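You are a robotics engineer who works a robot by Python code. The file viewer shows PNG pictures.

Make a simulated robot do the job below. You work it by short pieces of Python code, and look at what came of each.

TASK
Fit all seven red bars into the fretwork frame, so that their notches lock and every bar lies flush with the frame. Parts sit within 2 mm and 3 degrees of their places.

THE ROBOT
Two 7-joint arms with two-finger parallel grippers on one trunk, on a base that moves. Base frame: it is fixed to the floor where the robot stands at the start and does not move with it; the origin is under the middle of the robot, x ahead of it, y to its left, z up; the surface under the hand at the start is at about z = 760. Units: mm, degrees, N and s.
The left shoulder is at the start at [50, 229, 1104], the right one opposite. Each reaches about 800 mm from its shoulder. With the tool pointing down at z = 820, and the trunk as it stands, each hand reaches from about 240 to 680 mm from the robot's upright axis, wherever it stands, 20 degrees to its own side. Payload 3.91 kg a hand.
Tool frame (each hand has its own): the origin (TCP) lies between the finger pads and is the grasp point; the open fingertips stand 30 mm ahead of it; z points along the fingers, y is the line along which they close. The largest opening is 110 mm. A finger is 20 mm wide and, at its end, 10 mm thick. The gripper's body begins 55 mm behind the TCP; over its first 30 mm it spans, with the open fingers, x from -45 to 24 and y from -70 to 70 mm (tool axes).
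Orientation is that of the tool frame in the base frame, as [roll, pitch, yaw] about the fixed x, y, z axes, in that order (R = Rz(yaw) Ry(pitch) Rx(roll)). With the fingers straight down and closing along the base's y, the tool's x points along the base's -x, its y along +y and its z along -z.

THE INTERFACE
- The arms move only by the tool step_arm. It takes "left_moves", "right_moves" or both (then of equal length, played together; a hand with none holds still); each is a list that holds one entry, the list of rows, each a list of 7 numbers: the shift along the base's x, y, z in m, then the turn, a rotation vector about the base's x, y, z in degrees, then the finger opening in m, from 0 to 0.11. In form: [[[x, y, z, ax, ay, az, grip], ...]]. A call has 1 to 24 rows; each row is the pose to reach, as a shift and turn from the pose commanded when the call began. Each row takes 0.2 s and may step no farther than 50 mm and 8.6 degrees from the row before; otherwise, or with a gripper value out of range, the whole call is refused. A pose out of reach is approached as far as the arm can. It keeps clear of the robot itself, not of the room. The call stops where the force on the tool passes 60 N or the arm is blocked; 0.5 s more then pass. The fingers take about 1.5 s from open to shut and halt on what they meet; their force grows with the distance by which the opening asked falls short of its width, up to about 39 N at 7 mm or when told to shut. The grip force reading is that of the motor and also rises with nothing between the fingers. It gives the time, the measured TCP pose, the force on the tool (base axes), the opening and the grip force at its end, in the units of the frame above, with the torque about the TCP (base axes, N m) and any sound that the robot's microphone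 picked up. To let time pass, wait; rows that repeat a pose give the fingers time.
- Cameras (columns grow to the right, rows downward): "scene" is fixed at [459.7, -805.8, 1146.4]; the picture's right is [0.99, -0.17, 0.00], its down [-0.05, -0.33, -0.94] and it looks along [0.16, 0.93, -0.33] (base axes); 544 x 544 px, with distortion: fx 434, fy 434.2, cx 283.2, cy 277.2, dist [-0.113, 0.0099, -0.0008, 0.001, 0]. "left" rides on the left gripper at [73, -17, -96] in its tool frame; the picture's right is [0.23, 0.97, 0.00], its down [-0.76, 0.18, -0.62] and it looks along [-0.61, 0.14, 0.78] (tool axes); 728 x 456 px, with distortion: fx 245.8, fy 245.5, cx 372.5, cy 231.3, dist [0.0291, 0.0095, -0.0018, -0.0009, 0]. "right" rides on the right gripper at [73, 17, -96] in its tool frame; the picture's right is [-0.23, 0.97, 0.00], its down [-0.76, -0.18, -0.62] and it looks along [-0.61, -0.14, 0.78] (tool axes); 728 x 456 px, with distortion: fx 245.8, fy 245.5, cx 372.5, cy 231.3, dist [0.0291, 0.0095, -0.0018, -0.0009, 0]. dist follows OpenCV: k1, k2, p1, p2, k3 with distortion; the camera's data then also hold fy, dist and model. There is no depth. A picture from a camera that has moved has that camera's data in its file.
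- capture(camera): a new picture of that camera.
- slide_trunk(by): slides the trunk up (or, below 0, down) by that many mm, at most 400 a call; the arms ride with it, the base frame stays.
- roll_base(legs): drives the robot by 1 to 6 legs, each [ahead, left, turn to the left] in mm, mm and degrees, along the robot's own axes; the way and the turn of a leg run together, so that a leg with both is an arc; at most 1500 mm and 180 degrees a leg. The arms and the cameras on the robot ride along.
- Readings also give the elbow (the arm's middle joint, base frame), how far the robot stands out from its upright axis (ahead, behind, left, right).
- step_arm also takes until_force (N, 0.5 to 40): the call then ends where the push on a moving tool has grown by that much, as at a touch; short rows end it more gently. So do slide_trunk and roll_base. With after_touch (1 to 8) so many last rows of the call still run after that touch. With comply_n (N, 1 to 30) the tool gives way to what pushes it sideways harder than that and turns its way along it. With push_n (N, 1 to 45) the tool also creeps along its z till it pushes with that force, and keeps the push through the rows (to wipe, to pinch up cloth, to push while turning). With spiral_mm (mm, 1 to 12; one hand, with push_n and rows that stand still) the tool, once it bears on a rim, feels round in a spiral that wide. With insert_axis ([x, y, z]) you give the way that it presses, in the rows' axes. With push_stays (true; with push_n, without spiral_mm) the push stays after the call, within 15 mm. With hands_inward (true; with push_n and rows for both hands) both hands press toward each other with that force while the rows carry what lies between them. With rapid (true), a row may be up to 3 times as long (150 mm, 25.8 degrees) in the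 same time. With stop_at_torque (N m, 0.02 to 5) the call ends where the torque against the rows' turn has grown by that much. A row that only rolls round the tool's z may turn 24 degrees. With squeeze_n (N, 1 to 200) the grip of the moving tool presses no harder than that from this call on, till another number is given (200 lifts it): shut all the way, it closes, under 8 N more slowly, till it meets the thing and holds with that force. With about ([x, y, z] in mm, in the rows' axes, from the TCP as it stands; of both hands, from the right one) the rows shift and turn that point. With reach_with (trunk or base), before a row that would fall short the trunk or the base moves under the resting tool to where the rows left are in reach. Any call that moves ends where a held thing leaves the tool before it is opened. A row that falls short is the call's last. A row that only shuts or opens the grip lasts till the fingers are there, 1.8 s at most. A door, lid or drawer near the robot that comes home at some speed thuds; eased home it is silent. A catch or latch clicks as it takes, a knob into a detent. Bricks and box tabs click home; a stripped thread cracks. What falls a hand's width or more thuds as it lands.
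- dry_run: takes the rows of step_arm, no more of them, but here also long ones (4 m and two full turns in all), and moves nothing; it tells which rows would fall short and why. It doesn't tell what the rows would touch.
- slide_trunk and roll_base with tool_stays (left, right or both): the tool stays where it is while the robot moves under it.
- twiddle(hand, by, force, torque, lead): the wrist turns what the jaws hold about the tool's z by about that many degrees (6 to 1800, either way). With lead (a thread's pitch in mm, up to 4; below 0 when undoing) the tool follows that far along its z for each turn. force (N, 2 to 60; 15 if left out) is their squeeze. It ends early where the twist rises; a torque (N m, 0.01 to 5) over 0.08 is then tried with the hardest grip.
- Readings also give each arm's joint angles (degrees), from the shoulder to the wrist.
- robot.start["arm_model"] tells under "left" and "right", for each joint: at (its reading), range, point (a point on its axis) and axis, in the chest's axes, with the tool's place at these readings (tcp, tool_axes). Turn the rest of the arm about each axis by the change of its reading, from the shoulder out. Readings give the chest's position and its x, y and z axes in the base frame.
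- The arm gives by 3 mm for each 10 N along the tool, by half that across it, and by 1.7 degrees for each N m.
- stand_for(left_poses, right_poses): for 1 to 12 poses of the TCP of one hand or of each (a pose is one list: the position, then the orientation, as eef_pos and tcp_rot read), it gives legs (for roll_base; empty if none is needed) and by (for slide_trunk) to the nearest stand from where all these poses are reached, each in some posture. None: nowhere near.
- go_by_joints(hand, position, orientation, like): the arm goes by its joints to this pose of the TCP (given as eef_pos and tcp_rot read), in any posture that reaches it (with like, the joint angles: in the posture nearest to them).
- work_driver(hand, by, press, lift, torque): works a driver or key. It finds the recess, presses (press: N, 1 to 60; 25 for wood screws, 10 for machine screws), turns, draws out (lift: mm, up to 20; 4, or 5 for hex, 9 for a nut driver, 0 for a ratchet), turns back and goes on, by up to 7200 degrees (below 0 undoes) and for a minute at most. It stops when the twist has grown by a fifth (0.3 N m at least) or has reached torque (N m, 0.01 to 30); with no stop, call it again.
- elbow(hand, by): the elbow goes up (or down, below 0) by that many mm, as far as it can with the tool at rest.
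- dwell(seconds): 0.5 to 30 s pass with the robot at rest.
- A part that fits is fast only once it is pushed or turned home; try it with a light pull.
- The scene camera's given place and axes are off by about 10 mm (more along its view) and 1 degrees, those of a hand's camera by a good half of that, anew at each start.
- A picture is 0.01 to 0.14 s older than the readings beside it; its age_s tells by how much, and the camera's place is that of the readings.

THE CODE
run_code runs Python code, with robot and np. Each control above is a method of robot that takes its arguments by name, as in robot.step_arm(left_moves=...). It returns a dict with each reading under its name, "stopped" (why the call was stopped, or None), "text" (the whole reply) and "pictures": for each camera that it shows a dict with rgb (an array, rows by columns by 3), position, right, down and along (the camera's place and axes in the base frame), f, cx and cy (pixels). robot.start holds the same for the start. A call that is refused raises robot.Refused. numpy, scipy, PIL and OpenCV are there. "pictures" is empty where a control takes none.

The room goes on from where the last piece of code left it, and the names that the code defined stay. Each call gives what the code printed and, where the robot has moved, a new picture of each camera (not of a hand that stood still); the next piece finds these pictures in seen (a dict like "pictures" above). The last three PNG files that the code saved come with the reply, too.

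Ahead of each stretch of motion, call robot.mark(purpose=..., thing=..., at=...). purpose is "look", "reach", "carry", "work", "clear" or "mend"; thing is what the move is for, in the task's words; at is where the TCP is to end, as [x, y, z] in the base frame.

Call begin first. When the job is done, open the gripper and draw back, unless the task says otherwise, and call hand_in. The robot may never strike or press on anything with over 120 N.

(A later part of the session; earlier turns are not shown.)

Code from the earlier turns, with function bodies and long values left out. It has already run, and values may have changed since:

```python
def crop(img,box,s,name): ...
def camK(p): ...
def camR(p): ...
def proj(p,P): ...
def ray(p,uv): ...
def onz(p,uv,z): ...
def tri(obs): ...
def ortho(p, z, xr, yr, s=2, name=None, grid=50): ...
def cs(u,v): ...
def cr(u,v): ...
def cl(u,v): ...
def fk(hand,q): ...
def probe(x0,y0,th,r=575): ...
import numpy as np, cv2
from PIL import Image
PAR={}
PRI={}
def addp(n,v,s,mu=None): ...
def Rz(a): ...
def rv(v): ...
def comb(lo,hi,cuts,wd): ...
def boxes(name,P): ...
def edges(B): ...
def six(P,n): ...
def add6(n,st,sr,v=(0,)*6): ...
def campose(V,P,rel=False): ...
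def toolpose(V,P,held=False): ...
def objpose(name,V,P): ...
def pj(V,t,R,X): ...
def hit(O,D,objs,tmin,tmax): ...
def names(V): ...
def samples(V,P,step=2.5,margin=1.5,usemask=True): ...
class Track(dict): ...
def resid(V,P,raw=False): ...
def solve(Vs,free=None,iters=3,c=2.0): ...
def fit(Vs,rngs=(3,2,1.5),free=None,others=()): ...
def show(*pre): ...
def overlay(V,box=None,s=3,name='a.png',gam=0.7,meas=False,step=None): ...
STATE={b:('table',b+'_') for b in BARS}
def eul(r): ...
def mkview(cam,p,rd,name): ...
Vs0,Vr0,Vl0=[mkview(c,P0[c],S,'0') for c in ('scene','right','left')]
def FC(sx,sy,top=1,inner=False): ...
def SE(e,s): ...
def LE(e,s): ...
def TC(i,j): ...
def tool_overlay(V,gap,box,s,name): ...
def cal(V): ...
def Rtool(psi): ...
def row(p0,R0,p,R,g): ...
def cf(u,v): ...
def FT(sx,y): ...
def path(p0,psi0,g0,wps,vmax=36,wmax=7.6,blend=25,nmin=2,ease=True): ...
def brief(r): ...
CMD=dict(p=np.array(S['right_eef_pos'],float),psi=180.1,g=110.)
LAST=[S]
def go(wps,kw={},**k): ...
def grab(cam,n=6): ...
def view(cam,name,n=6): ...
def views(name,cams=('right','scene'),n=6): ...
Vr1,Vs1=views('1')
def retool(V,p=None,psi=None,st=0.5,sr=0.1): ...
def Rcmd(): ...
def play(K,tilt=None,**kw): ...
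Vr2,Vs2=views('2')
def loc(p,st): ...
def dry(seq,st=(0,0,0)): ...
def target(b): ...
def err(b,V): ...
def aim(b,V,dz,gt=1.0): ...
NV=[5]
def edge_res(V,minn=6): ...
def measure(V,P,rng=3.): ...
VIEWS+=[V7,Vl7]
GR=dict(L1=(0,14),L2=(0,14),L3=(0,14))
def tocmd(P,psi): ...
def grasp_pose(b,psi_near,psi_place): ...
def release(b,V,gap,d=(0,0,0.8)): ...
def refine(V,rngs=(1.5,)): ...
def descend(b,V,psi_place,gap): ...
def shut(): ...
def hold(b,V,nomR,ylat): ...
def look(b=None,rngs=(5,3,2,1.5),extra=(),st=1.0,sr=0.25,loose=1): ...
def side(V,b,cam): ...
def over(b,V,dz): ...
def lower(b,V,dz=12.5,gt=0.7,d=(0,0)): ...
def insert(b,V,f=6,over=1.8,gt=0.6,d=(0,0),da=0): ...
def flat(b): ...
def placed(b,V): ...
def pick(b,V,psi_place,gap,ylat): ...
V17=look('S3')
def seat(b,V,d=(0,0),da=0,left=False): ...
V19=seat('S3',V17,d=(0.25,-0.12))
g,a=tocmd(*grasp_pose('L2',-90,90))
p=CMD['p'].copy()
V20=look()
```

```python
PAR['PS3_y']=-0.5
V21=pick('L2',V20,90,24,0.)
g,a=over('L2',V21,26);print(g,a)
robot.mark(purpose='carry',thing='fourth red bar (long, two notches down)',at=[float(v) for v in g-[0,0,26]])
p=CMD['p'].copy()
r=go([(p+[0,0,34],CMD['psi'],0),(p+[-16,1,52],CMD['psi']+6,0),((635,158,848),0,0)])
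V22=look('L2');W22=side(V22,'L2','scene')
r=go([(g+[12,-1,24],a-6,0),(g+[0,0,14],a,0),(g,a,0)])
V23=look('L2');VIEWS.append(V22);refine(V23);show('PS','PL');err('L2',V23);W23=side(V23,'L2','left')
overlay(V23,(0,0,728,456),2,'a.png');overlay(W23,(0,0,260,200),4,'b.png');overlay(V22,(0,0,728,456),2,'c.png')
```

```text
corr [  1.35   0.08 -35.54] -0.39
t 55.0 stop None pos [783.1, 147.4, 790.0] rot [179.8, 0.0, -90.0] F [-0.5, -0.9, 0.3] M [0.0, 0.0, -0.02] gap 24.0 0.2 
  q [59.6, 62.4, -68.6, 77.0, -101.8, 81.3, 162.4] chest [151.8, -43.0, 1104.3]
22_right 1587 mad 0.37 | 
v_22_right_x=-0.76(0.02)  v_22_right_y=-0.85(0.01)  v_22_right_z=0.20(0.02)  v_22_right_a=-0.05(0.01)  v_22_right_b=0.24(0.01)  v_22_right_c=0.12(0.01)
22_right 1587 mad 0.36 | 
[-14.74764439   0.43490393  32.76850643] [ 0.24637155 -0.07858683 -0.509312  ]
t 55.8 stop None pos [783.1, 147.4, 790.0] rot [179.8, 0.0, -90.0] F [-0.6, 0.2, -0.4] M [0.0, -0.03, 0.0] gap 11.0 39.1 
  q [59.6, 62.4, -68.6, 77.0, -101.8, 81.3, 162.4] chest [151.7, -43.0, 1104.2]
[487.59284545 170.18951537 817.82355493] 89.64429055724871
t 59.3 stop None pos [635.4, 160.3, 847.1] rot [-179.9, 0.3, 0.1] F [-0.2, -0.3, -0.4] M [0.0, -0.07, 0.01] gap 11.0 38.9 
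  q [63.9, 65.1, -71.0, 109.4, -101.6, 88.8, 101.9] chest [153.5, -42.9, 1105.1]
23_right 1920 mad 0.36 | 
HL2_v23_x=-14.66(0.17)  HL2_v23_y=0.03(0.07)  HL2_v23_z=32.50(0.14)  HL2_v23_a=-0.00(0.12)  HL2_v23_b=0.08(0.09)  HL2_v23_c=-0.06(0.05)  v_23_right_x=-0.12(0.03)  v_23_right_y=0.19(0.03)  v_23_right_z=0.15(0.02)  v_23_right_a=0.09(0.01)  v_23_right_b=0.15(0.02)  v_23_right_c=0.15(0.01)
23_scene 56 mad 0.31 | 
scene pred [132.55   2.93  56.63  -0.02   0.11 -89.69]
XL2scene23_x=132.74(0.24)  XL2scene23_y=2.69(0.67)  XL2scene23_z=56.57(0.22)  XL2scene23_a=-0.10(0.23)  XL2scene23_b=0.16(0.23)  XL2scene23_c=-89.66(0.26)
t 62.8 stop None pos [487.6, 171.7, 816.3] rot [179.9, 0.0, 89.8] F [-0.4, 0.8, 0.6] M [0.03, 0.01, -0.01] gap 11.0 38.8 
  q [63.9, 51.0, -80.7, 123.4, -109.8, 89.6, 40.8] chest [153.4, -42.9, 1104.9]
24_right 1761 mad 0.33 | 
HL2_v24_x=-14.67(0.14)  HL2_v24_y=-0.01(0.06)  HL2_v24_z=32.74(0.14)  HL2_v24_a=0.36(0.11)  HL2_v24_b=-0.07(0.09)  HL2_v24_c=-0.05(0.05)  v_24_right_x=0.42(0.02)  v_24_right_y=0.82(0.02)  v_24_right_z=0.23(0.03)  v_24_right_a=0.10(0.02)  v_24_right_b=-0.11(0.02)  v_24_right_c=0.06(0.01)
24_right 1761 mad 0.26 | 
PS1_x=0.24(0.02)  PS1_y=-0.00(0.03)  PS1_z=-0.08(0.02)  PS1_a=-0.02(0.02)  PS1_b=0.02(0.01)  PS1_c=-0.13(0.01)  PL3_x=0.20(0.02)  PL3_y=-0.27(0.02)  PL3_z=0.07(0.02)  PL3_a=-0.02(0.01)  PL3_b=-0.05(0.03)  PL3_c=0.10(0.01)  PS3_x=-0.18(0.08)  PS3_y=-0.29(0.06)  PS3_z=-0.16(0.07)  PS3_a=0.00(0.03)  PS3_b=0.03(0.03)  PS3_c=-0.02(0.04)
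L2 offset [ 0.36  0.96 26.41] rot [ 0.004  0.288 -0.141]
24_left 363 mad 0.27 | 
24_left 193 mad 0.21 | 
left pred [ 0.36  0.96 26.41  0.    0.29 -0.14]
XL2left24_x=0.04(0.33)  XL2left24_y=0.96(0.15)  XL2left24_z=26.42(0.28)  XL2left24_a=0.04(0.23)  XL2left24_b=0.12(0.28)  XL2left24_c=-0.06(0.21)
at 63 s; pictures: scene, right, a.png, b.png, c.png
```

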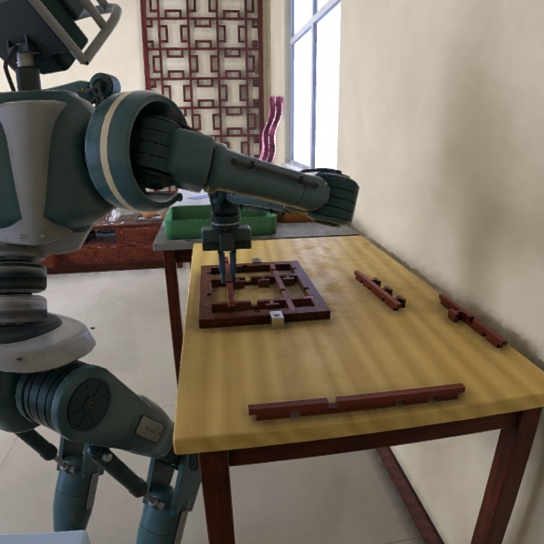

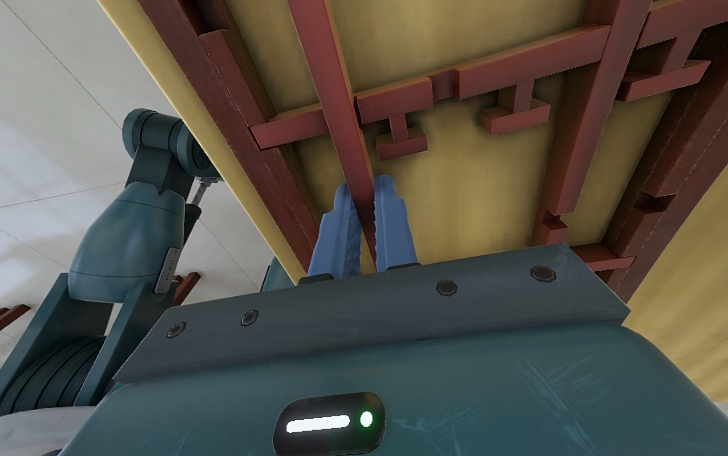

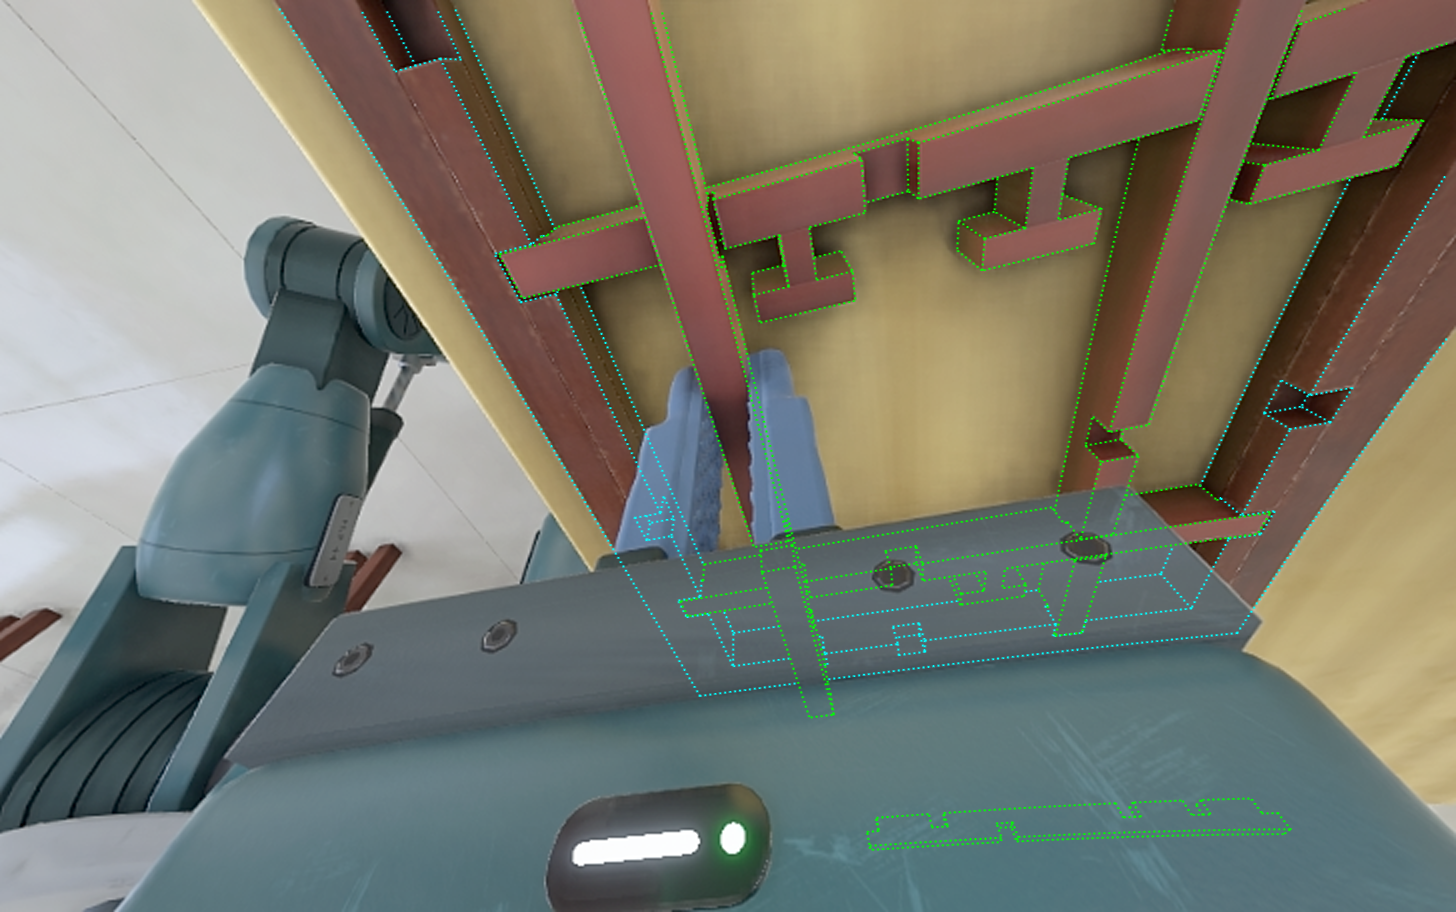

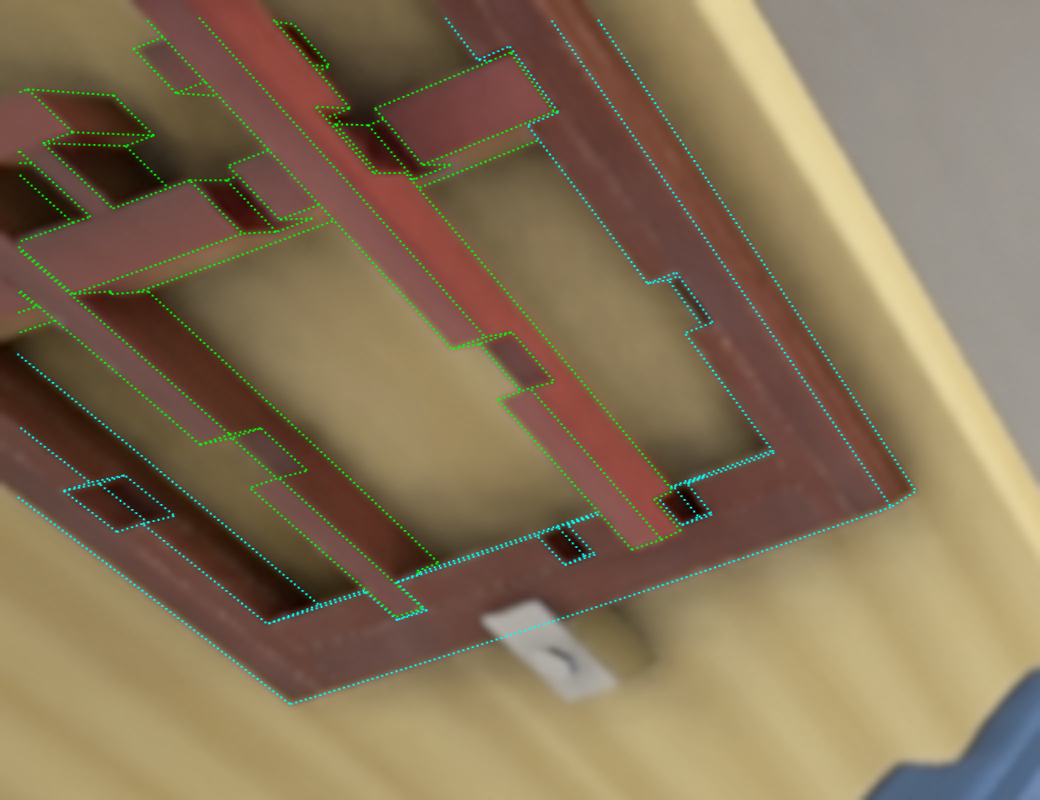

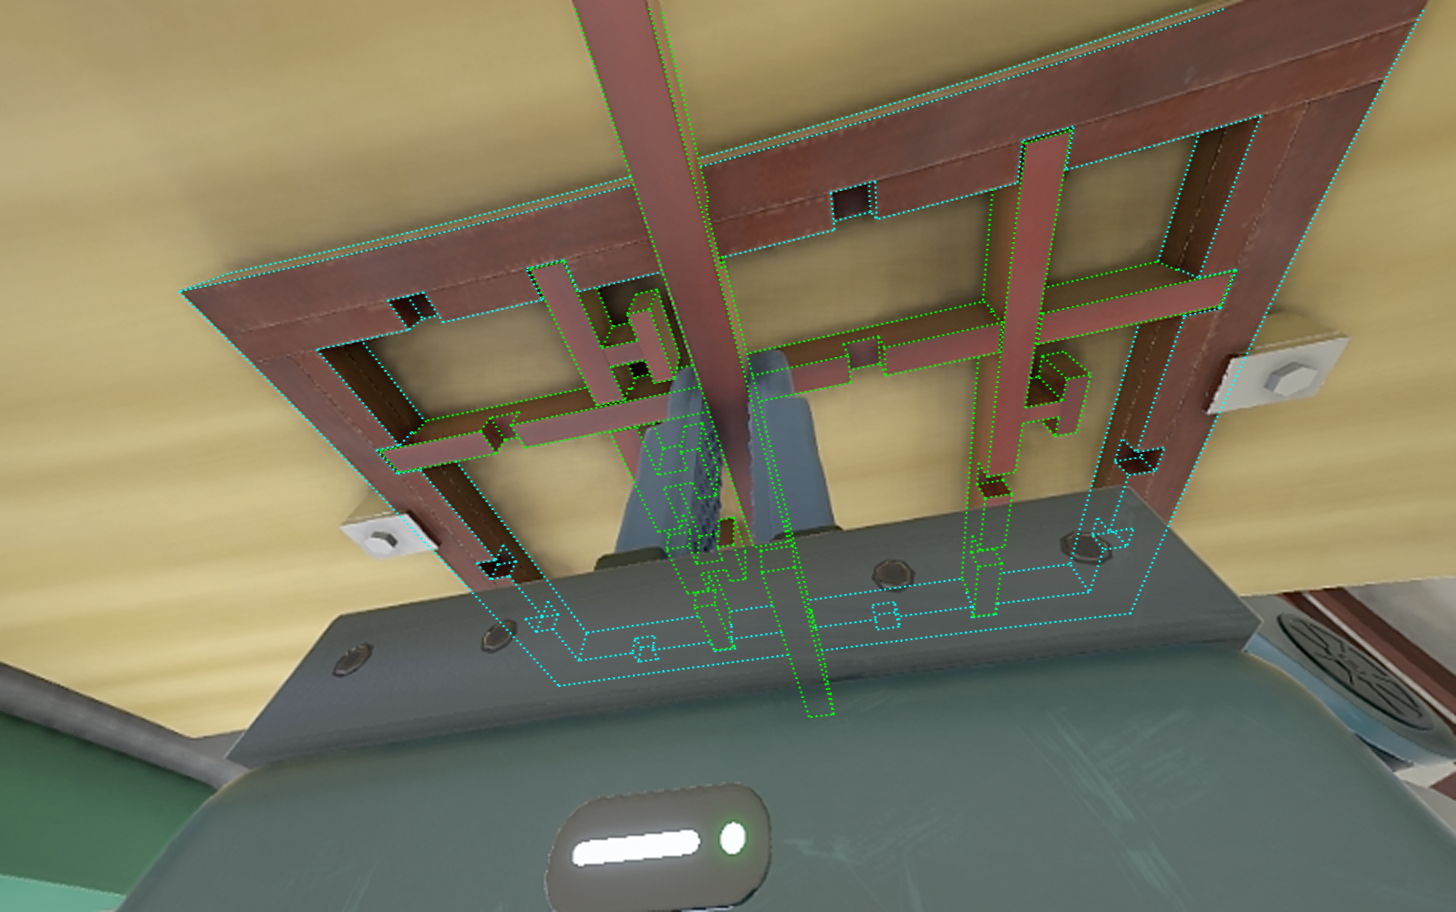

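```python
r=lower('L2',V23,gt=0.5,d=(0.05,0.0))
V24=look('L2');err('L2',V24);W24=side(V24,'L2','left');W24s=side(V24,'L2','scene')
overlay(V24,(230,0,480,300),4,'a.png');overlay(W24s,(195,250,275,330),12,'b.png',step=1)
```

```text
t 64.0 stop None pos [487.4, 171.1, 802.6] rot [179.9, 0.0, 89.7] F [0.0, 1.8, -0.7] M [-0.05, 0.02, 0.04] gap 11.0 39.1 
  q [62.4, 50.9, -81.6, 122.8, -111.8, 88.2, 40.7] chest [153.4, -42.8, 1104.9]
25_right 1794 mad 0.31 | 
HL2_v25_x=-14.75(0.20)  HL2_v25_y=0.10(0.06)  HL2_v25_z=32.50(0.14)  HL2_v25_a=0.25(0.10)  HL2_v25_b=0.08(0.09)  HL2_v25_c=-0.09(0.04)  v_25_right_x=0.11(0.02)  v_25_right_y=0.43(0.01)  v_25_right_z=0.64(0.03)  v_25_right_a=0.07(0.02)  v_25_right_b=0.07(0.02)  v_25_right_c=-0.17(0.01)
L2 offset [-0.21 -0.42 13.27] rot [ 0.129  0.186 -0.203]
25_left 362 mad 0.24 | 
25_left 191 mad 0.21 | 
left pred [-0.21 -0.42 13.27  0.13  0.19 -0.2 ]
XL2left25_x=-0.64(0.32)  XL2left25_y=-0.37(0.21)  XL2left25_z=13.24(0.29)  XL2left25_a=-0.00(0.23)  XL2left25_b=0.09(0.28)  XL2left25_c=-0.06(0.21)
25_scene 24 mad 0.31 | 
scene pred [-0.21 -0.42 13.27  0.13  0.19 -0.2 ]
XL2scene25_x=0.84(0.24)  XL2scene25_y=-0.13(0.79)  XL2scene25_z=13.35(0.26)  XL2scene25_a=0.15(0.12)  XL2scene25_b=0.23(0.30)  XL2scene25_c=-0.66(0.10)
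at 64 s; pictures: scene, right, a.png, b.png
```

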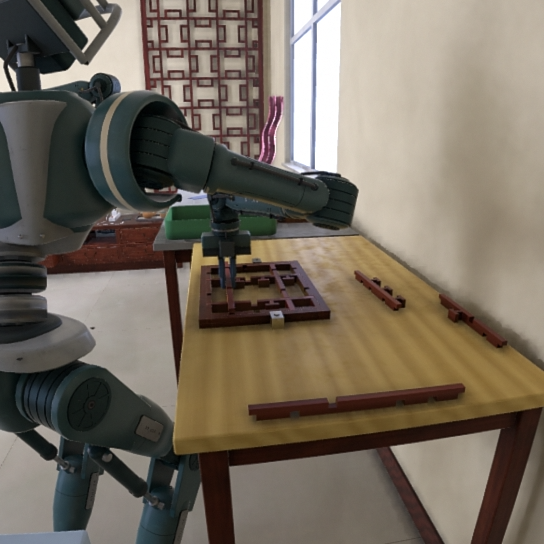

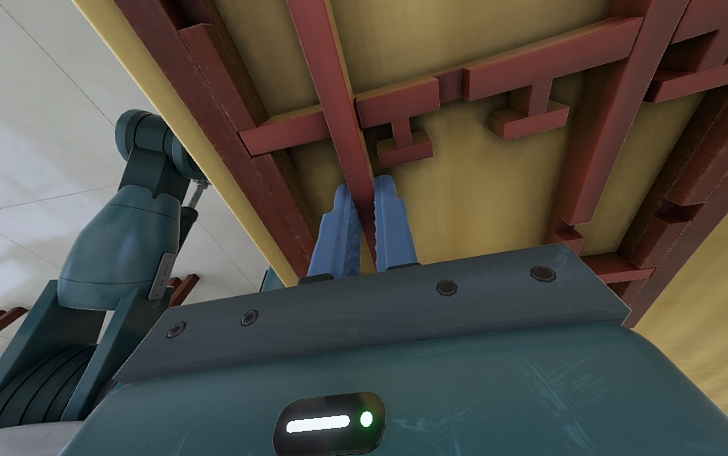

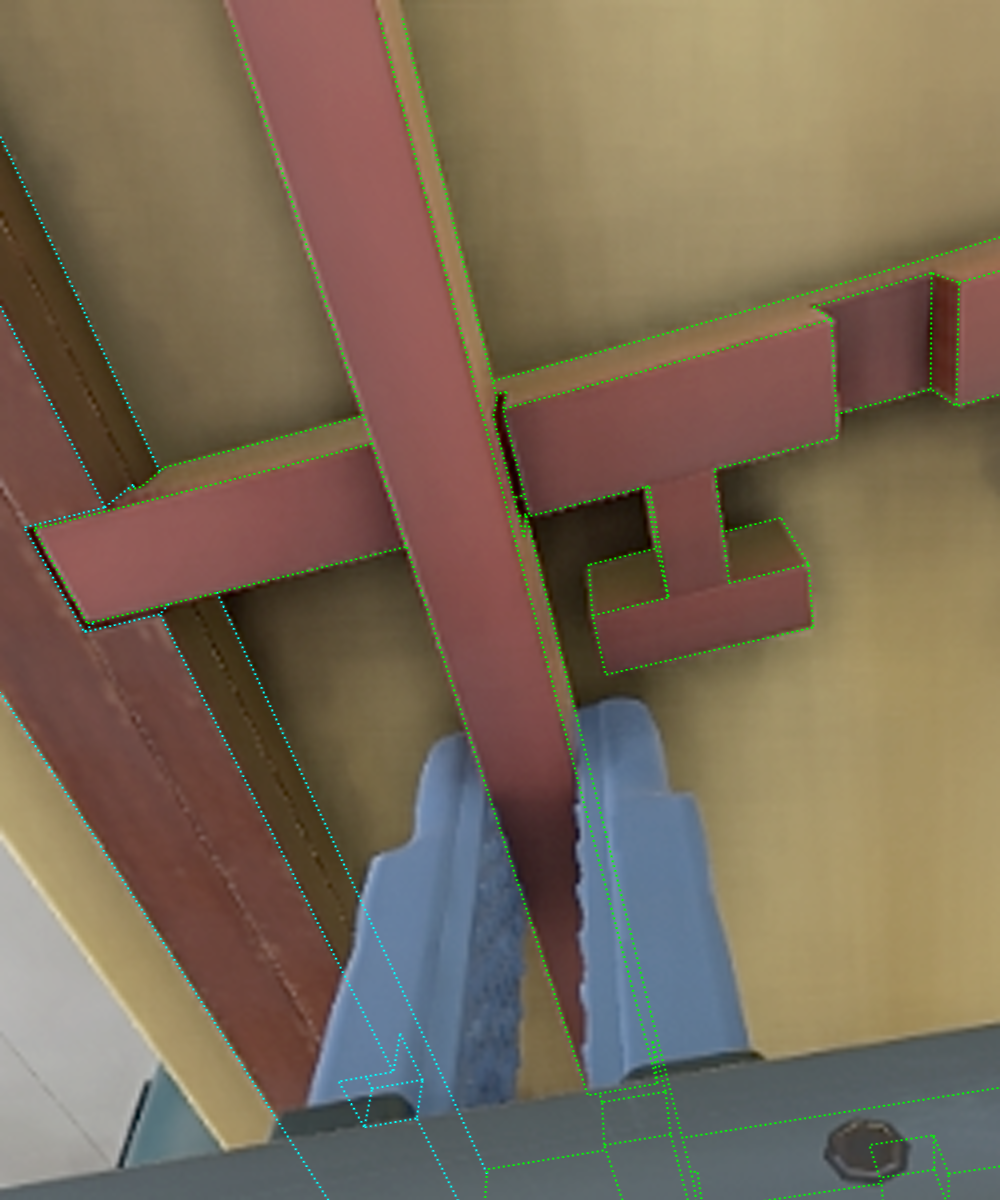

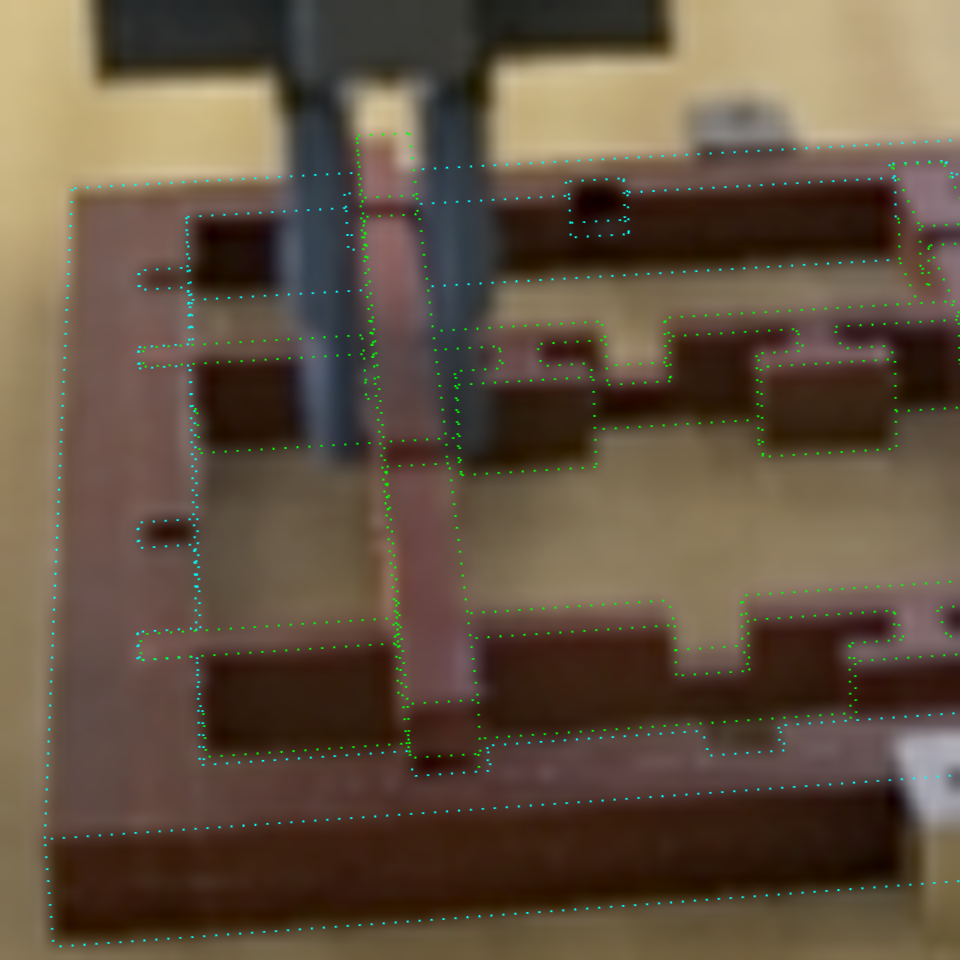

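```python
def play(K,tilt=None,**kw):
    n=len(K);m=int(np.ceil(n/24));r=None
    t0=CMD['tilt'].copy();t1=t0 if tilt is None else np.array(tilt,float)
    K=np.c_[K,t0+(t1-t0)*np.linspace(0,1,n+1)[1:,None]] if K.shape[1]==5 else K
    for ch in np.array_split(K,m):
        rows=[row(CMD['p'],Rcmd(),k[:3],rv([k[5],k[6],0])@Rtool(k[3]),k[4]) for k in ch]
        r=robot.step_arm(right_moves=[rows],**kw);LAST[0]=r;brief(r)
        CMD.update(p=ch[-1][:3].copy(),psi=ch[-1][3],g=ch[-1][4],tilt=ch[-1][5:7].copy())
        if r['stopped']: break
    return r
def after(b):
    V=look(b,loose=2);err(b,V)
    overlay(V,(0,0,728,300),2,'a.png');crop(grab('left')['rgb'],(0,0,260,200),4,'b.png');crop(grab('scene')['rgb'],(190,230,350,340),7,'c.png');return V
r=insert('L2',V24,gt=0,d=(0.05,-0.12))
V25=after('L2')
```

```text
t 66.2 stop stopped in row 7 (right hand): the force on the tool changed by as much as was asked; the commanded pose now lies on the row's line, as far along as the tool got pos [489.1, 170.7, 789.4] rot [179.9, 0.0, 90.2] F [-0.5, 0.5, 0.3] M [0.02, 0.04, -0.02] gap 11.0 38.6 
  q [61.0, 50.6, -82.4, 121.6, -113.4, 86.8, 39.8] chest [153.4, -42.9, 1104.8]
[]
26_right 1779 mad 0.39 | 
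HL2_v26_x=-14.49(0.22)  HL2_v26_y=0.09(0.09)  HL2_v26_z=32.17(0.25)  HL2_v26_a=0.42(0.17)  HL2_v26_b=0.32(0.17)  HL2_v26_c=0.01(0.06)  v_26_right_x=0.72(0.02)  v_26_right_y=0.57(0.01)  v_26_right_z=1.41(0.03)  v_26_right_a=-0.03(0.02)  v_26_right_b=0.30(0.02)  v_26_right_c=-0.05(0.01)
L2 offset [0.56 0.21 1.2 ] rot [0.267 0.579 0.009]
at 66 s; pictures: scene, right, a.png, b.png, c.png
```

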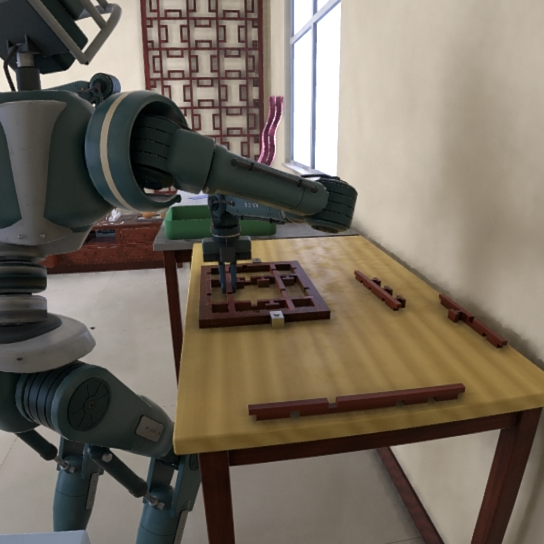

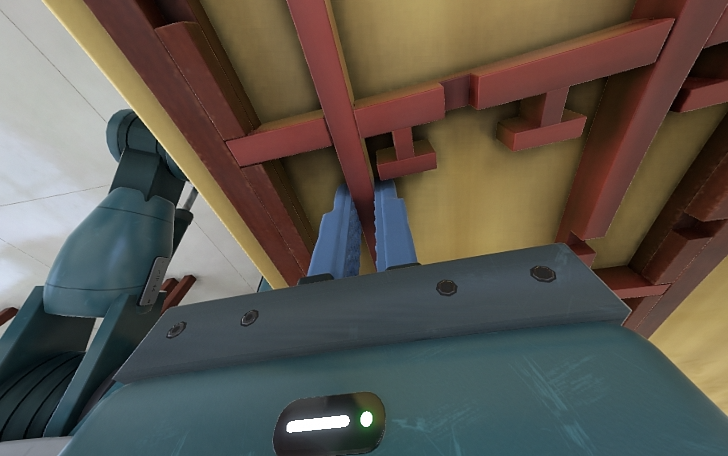

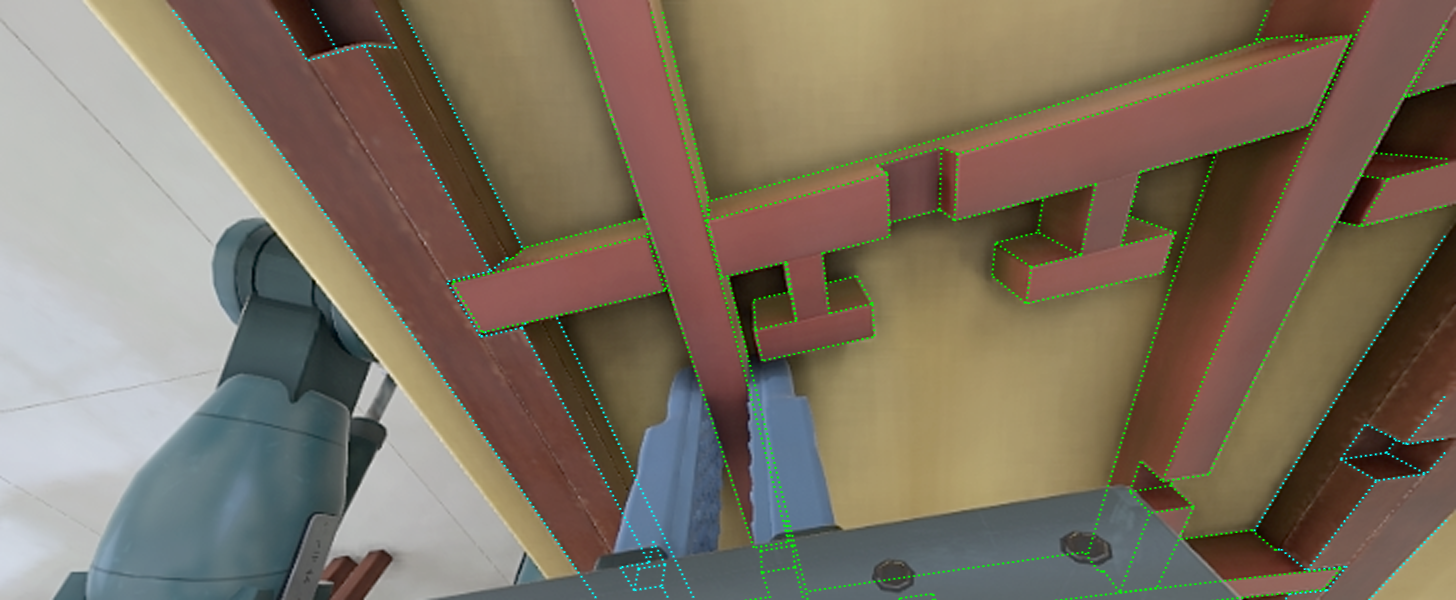

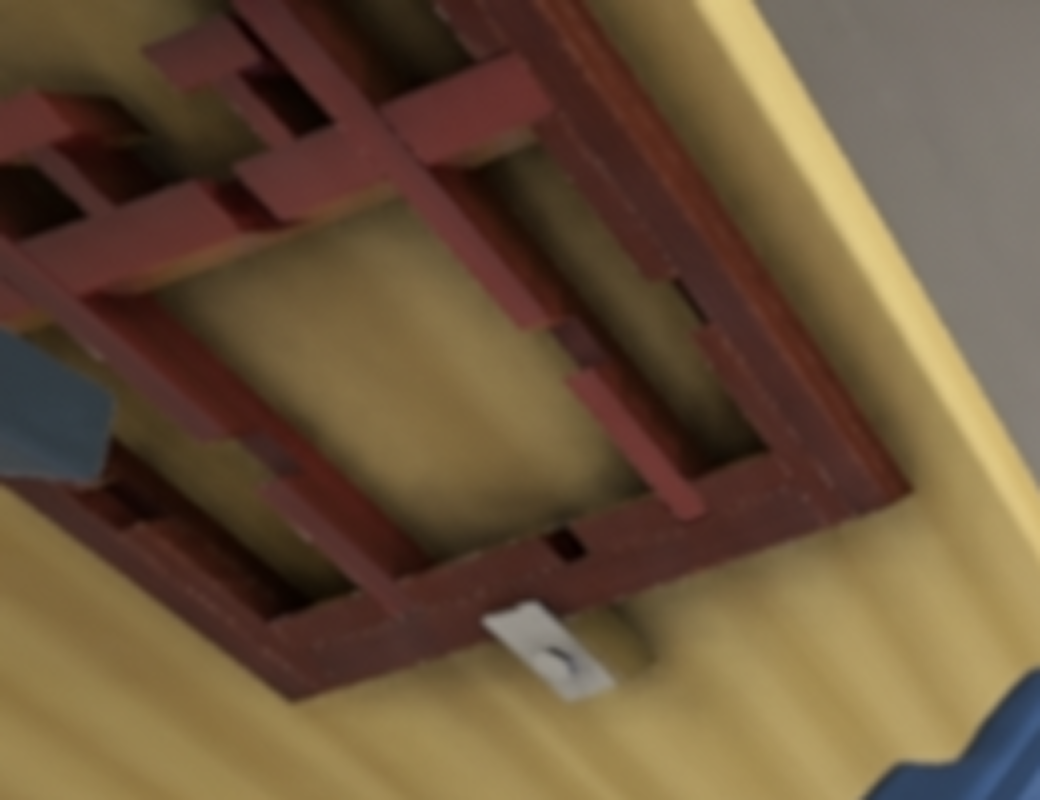

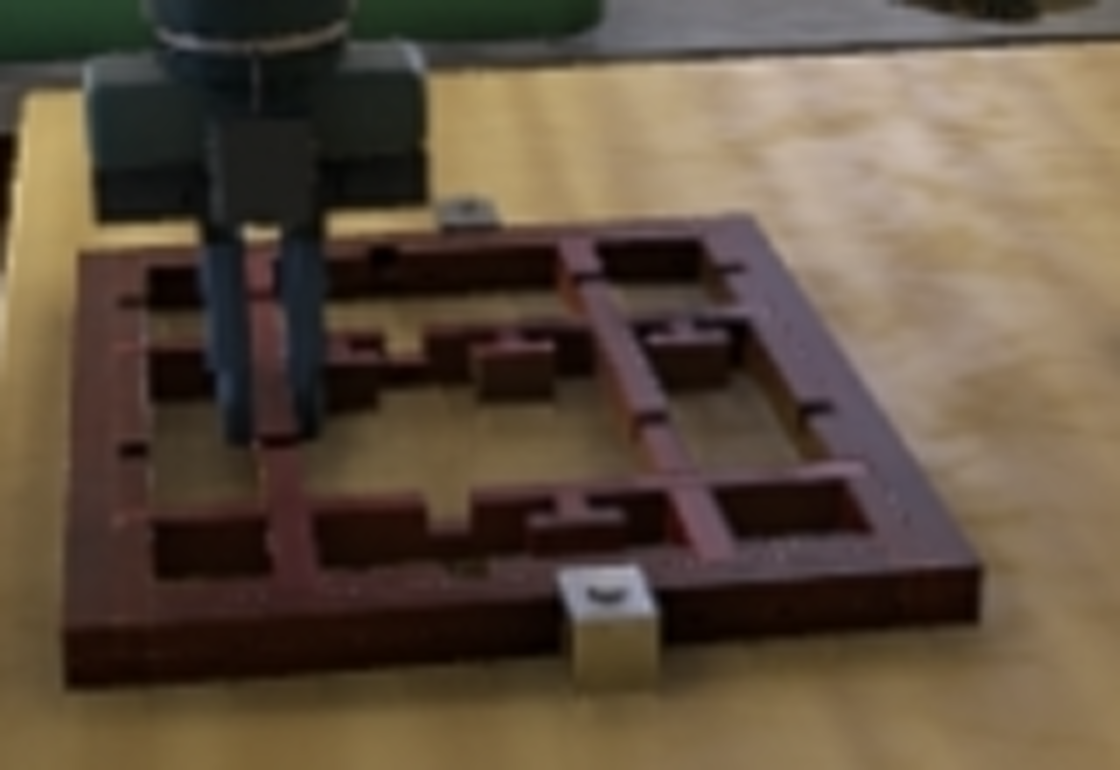

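```python
release('L2',V25,22,(0,0,0))
def check(b,cams=('left',)):
    k=STATE[b][1];old={c:PRI[k+c] for c in 'zab'}
    for c,s in (('z',1.5),('a',0.5),('b',0.5)): PRI[k+c]=(0,s)
    V=look(b);Vs=[V]
    if 'left' in cams:
        W=view('left',str(NV[0]));kk='vL%d_'%NV[0];add6(kk,2,0.1,[PAR['vL_'+c] for c in 'xyzabc']);W['key']=kk
        W['skip']=[b];fit([W],(2,1.5),free=lambda q:q.startswith(kk));W['skip']=[];Vs.append(W)
        fit(Vs,(1.5,1.5),free=lambda q:q.startswith(k));show(k)
        crop(W['rgb'],(0,0,260,200),4,'b.png')
    overlay(V,(0,0,728,300),2,'a.png')
    for c in 'zab': PRI[k+c]=old[c];PAR[k+c]=0
    return V
V26=check('L2')
Image.fromarray(np.hstack([cv2.resize(V['rgb'][60:180,290:410],None,fx=6,fy=6,interpolation=cv2.INTER_CUBIC) for V in (V25,V26)])).save('c.png')
```

```text
L2 offset [0.56 0.21 1.2 ] rot [0.267 0.579 0.009]
t 66.7 stop None pos [489.1, 170.7, 789.4] rot [179.9, 0.0, 90.2] F [-0.6, 0.6, 0.1] M [0.02, 0.0, 0.04] gap 21.5 0.1 
  q [61.0, 50.6, -82.4, 121.6, -113.4, 86.8, 39.8] chest [153.4, -42.9, 1104.9]
27_right 1799 mad 0.36 | 
PL2_x=0.63(0.09)  PL2_y=0.41(0.22)  PL2_z=1.83(0.55)  PL2_a=0.40(0.36)  PL2_b=0.87(0.13)  PL2_c=-0.01(0.06)  v_27_right_x=0.71(0.02)  v_27_right_y=0.60(0.01)  v_27_right_z=1.45(0.03)  v_27_right_a=-0.04(0.02)  v_27_right_b=0.33(0.02)  v_27_right_c=-0.08(0.01)
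27_left 647 mad 0.33 | 
27_right 1792 mad 0.41 | 27_left 788 mad 0.32 | 
PL2_x=0.59(0.07)  PL2_y=-0.19(0.16)  PL2_z=0.79(0.30)  PL2_a=-0.55(0.17)  PL2_b=0.51(0.16)  PL2_c=0.16(0.04)
at 67 s; pictures: scene, right, b.png, a.png, c.png
```

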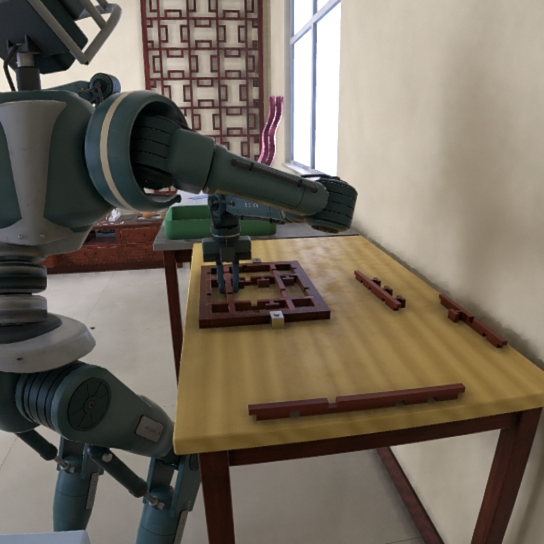

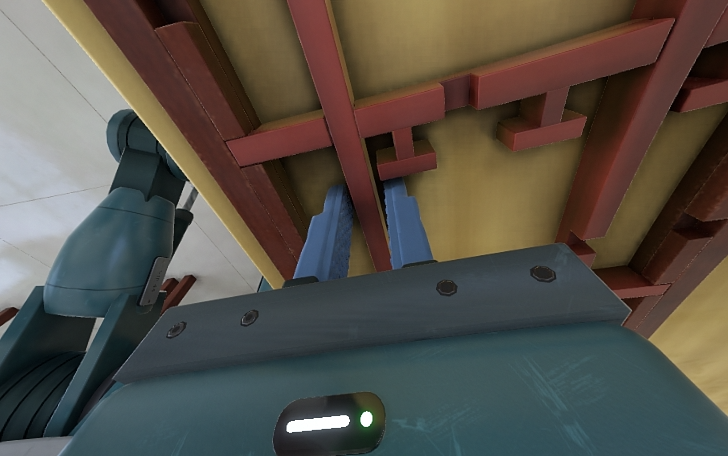

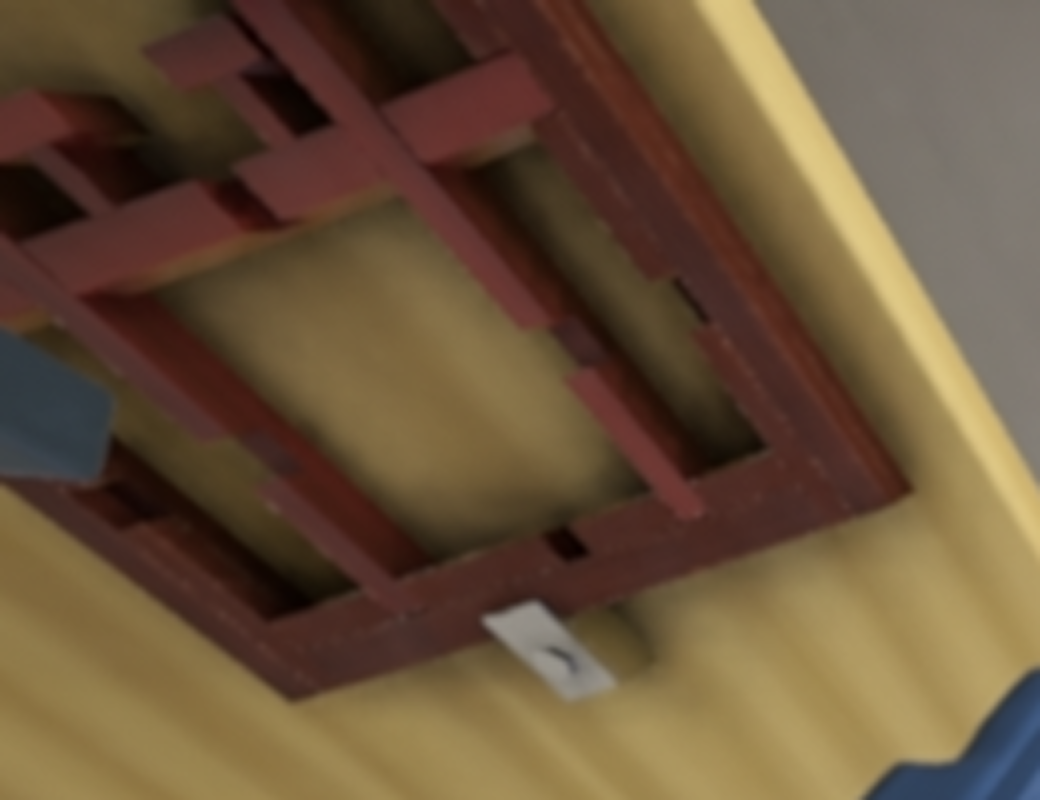

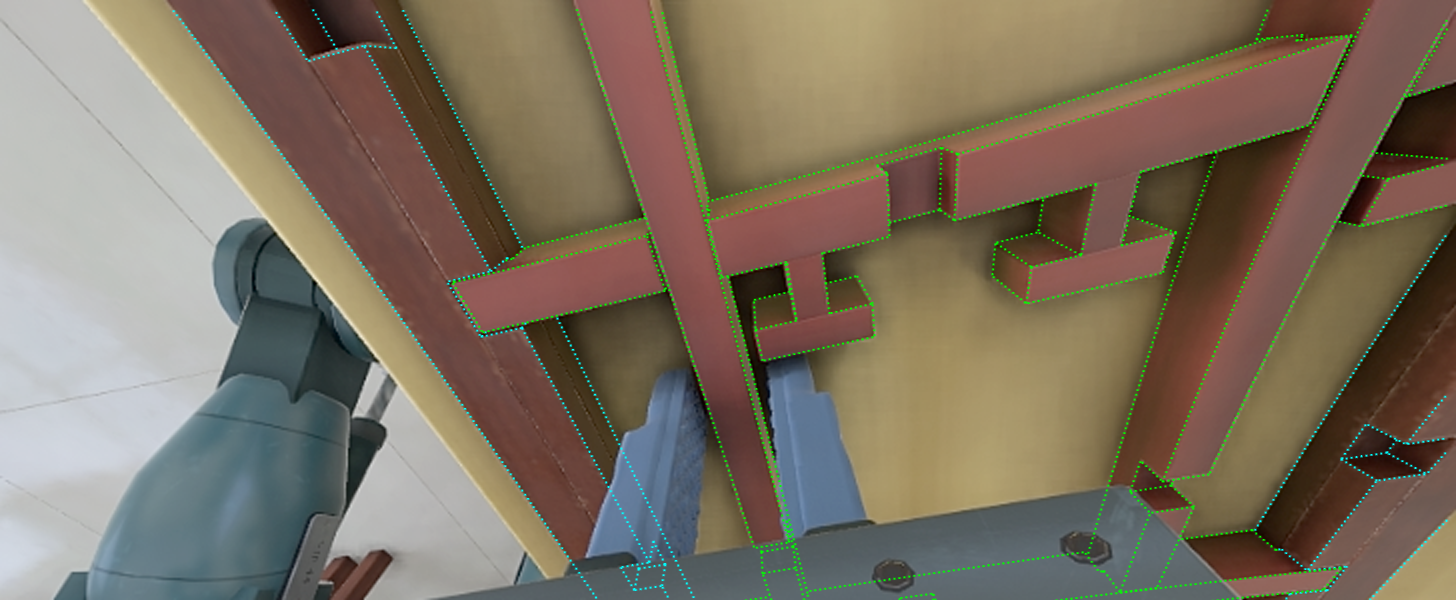

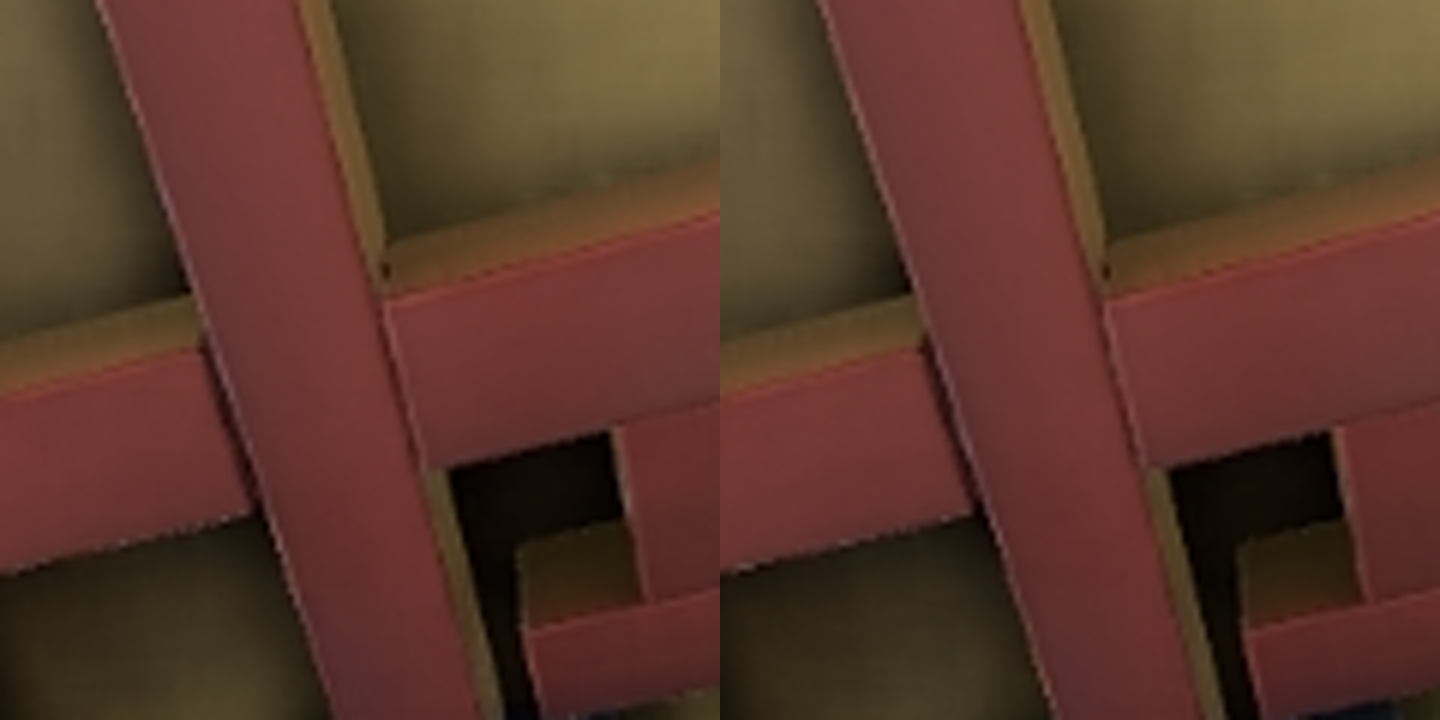

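```python
PAR['PL2_x']=0.4;PAR['PL2_y']=0;PAR['PL2_c']=0
ims=[]
for V,box in ((Vr0,(225,185,345,245)),(Vr1,(105,155,225,215)),(Vr2,(85,140,205,200)),(Vs0,(350,440,470,500))):
    x0,y0,x1,y1=box;s=6
    im=cv2.resize((255*(V['rgb'][y0:y1,x0:x1]/255.)**0.6).astype(np.uint8),None,fx=s,fy=s,interpolation=cv2.INTER_CUBIC);t,R=campose(V,PAR)
    for x,z,c in ((1000,0,(0,255,0)),(1020,0,(0,255,255)),(1030,80,(255,255,0))):
        ys=np.arange(-1100,600,15.);uv=(pj(V,t,R,np.c_[np.full(len(ys),x),ys,np.full(len(ys),z)])-[x0,y0]+.5)*s-.5
        for u in uv:
            if np.abs(u).max()<2000: cv2.circle(im,(int(u[0]),int(u[1])),1,c,-1)
    ims.append(im)
Image.fromarray(np.vstack([np.hstack(ims[:2]),np.hstack(ims[2:])])).save('a.png')
x0,y0,x1,y1=180,170,290,300;s=8
im=cv2.resize((255*(W24s['rgb'][y0:y1,x0:x1]/255.)**0.6).astype(np.uint8),None,fx=s,fy=s,interpolation=cv2.INTER_CUBIC);t,R=campose(W24s,PAR);T,TR=toolpose(V24,PAR)
for y in (-55,55):
    Pq=np.array([(-24,y,-55),(24,y,-55),(24,y,-105),(-24,y,-105)])@TR.T+T
    cv2.polylines(im,[np.round((pj(W24s,t,R,Pq)-[x0,y0]+.5)*s-.5).astype(np.int32)],True,(0,255,0),1)
Image.fromarray(im).save('b.png')
GR['S4']=(-8,0)
g,a=tocmd(*grasp_pose('S4',90,0));print(g,a)
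print(dry([(CMD['p']+[0,0,55],90),(g+[-25,10,55],a),(g+[0,0,34],a),(g+[4,0,0],a)]))
```

```text
[ 960.27716615 -101.37482753  792.74347215] 89.65255119976277
every row is in reach
at 67 s; pictures: scene, a.png, b.png
```

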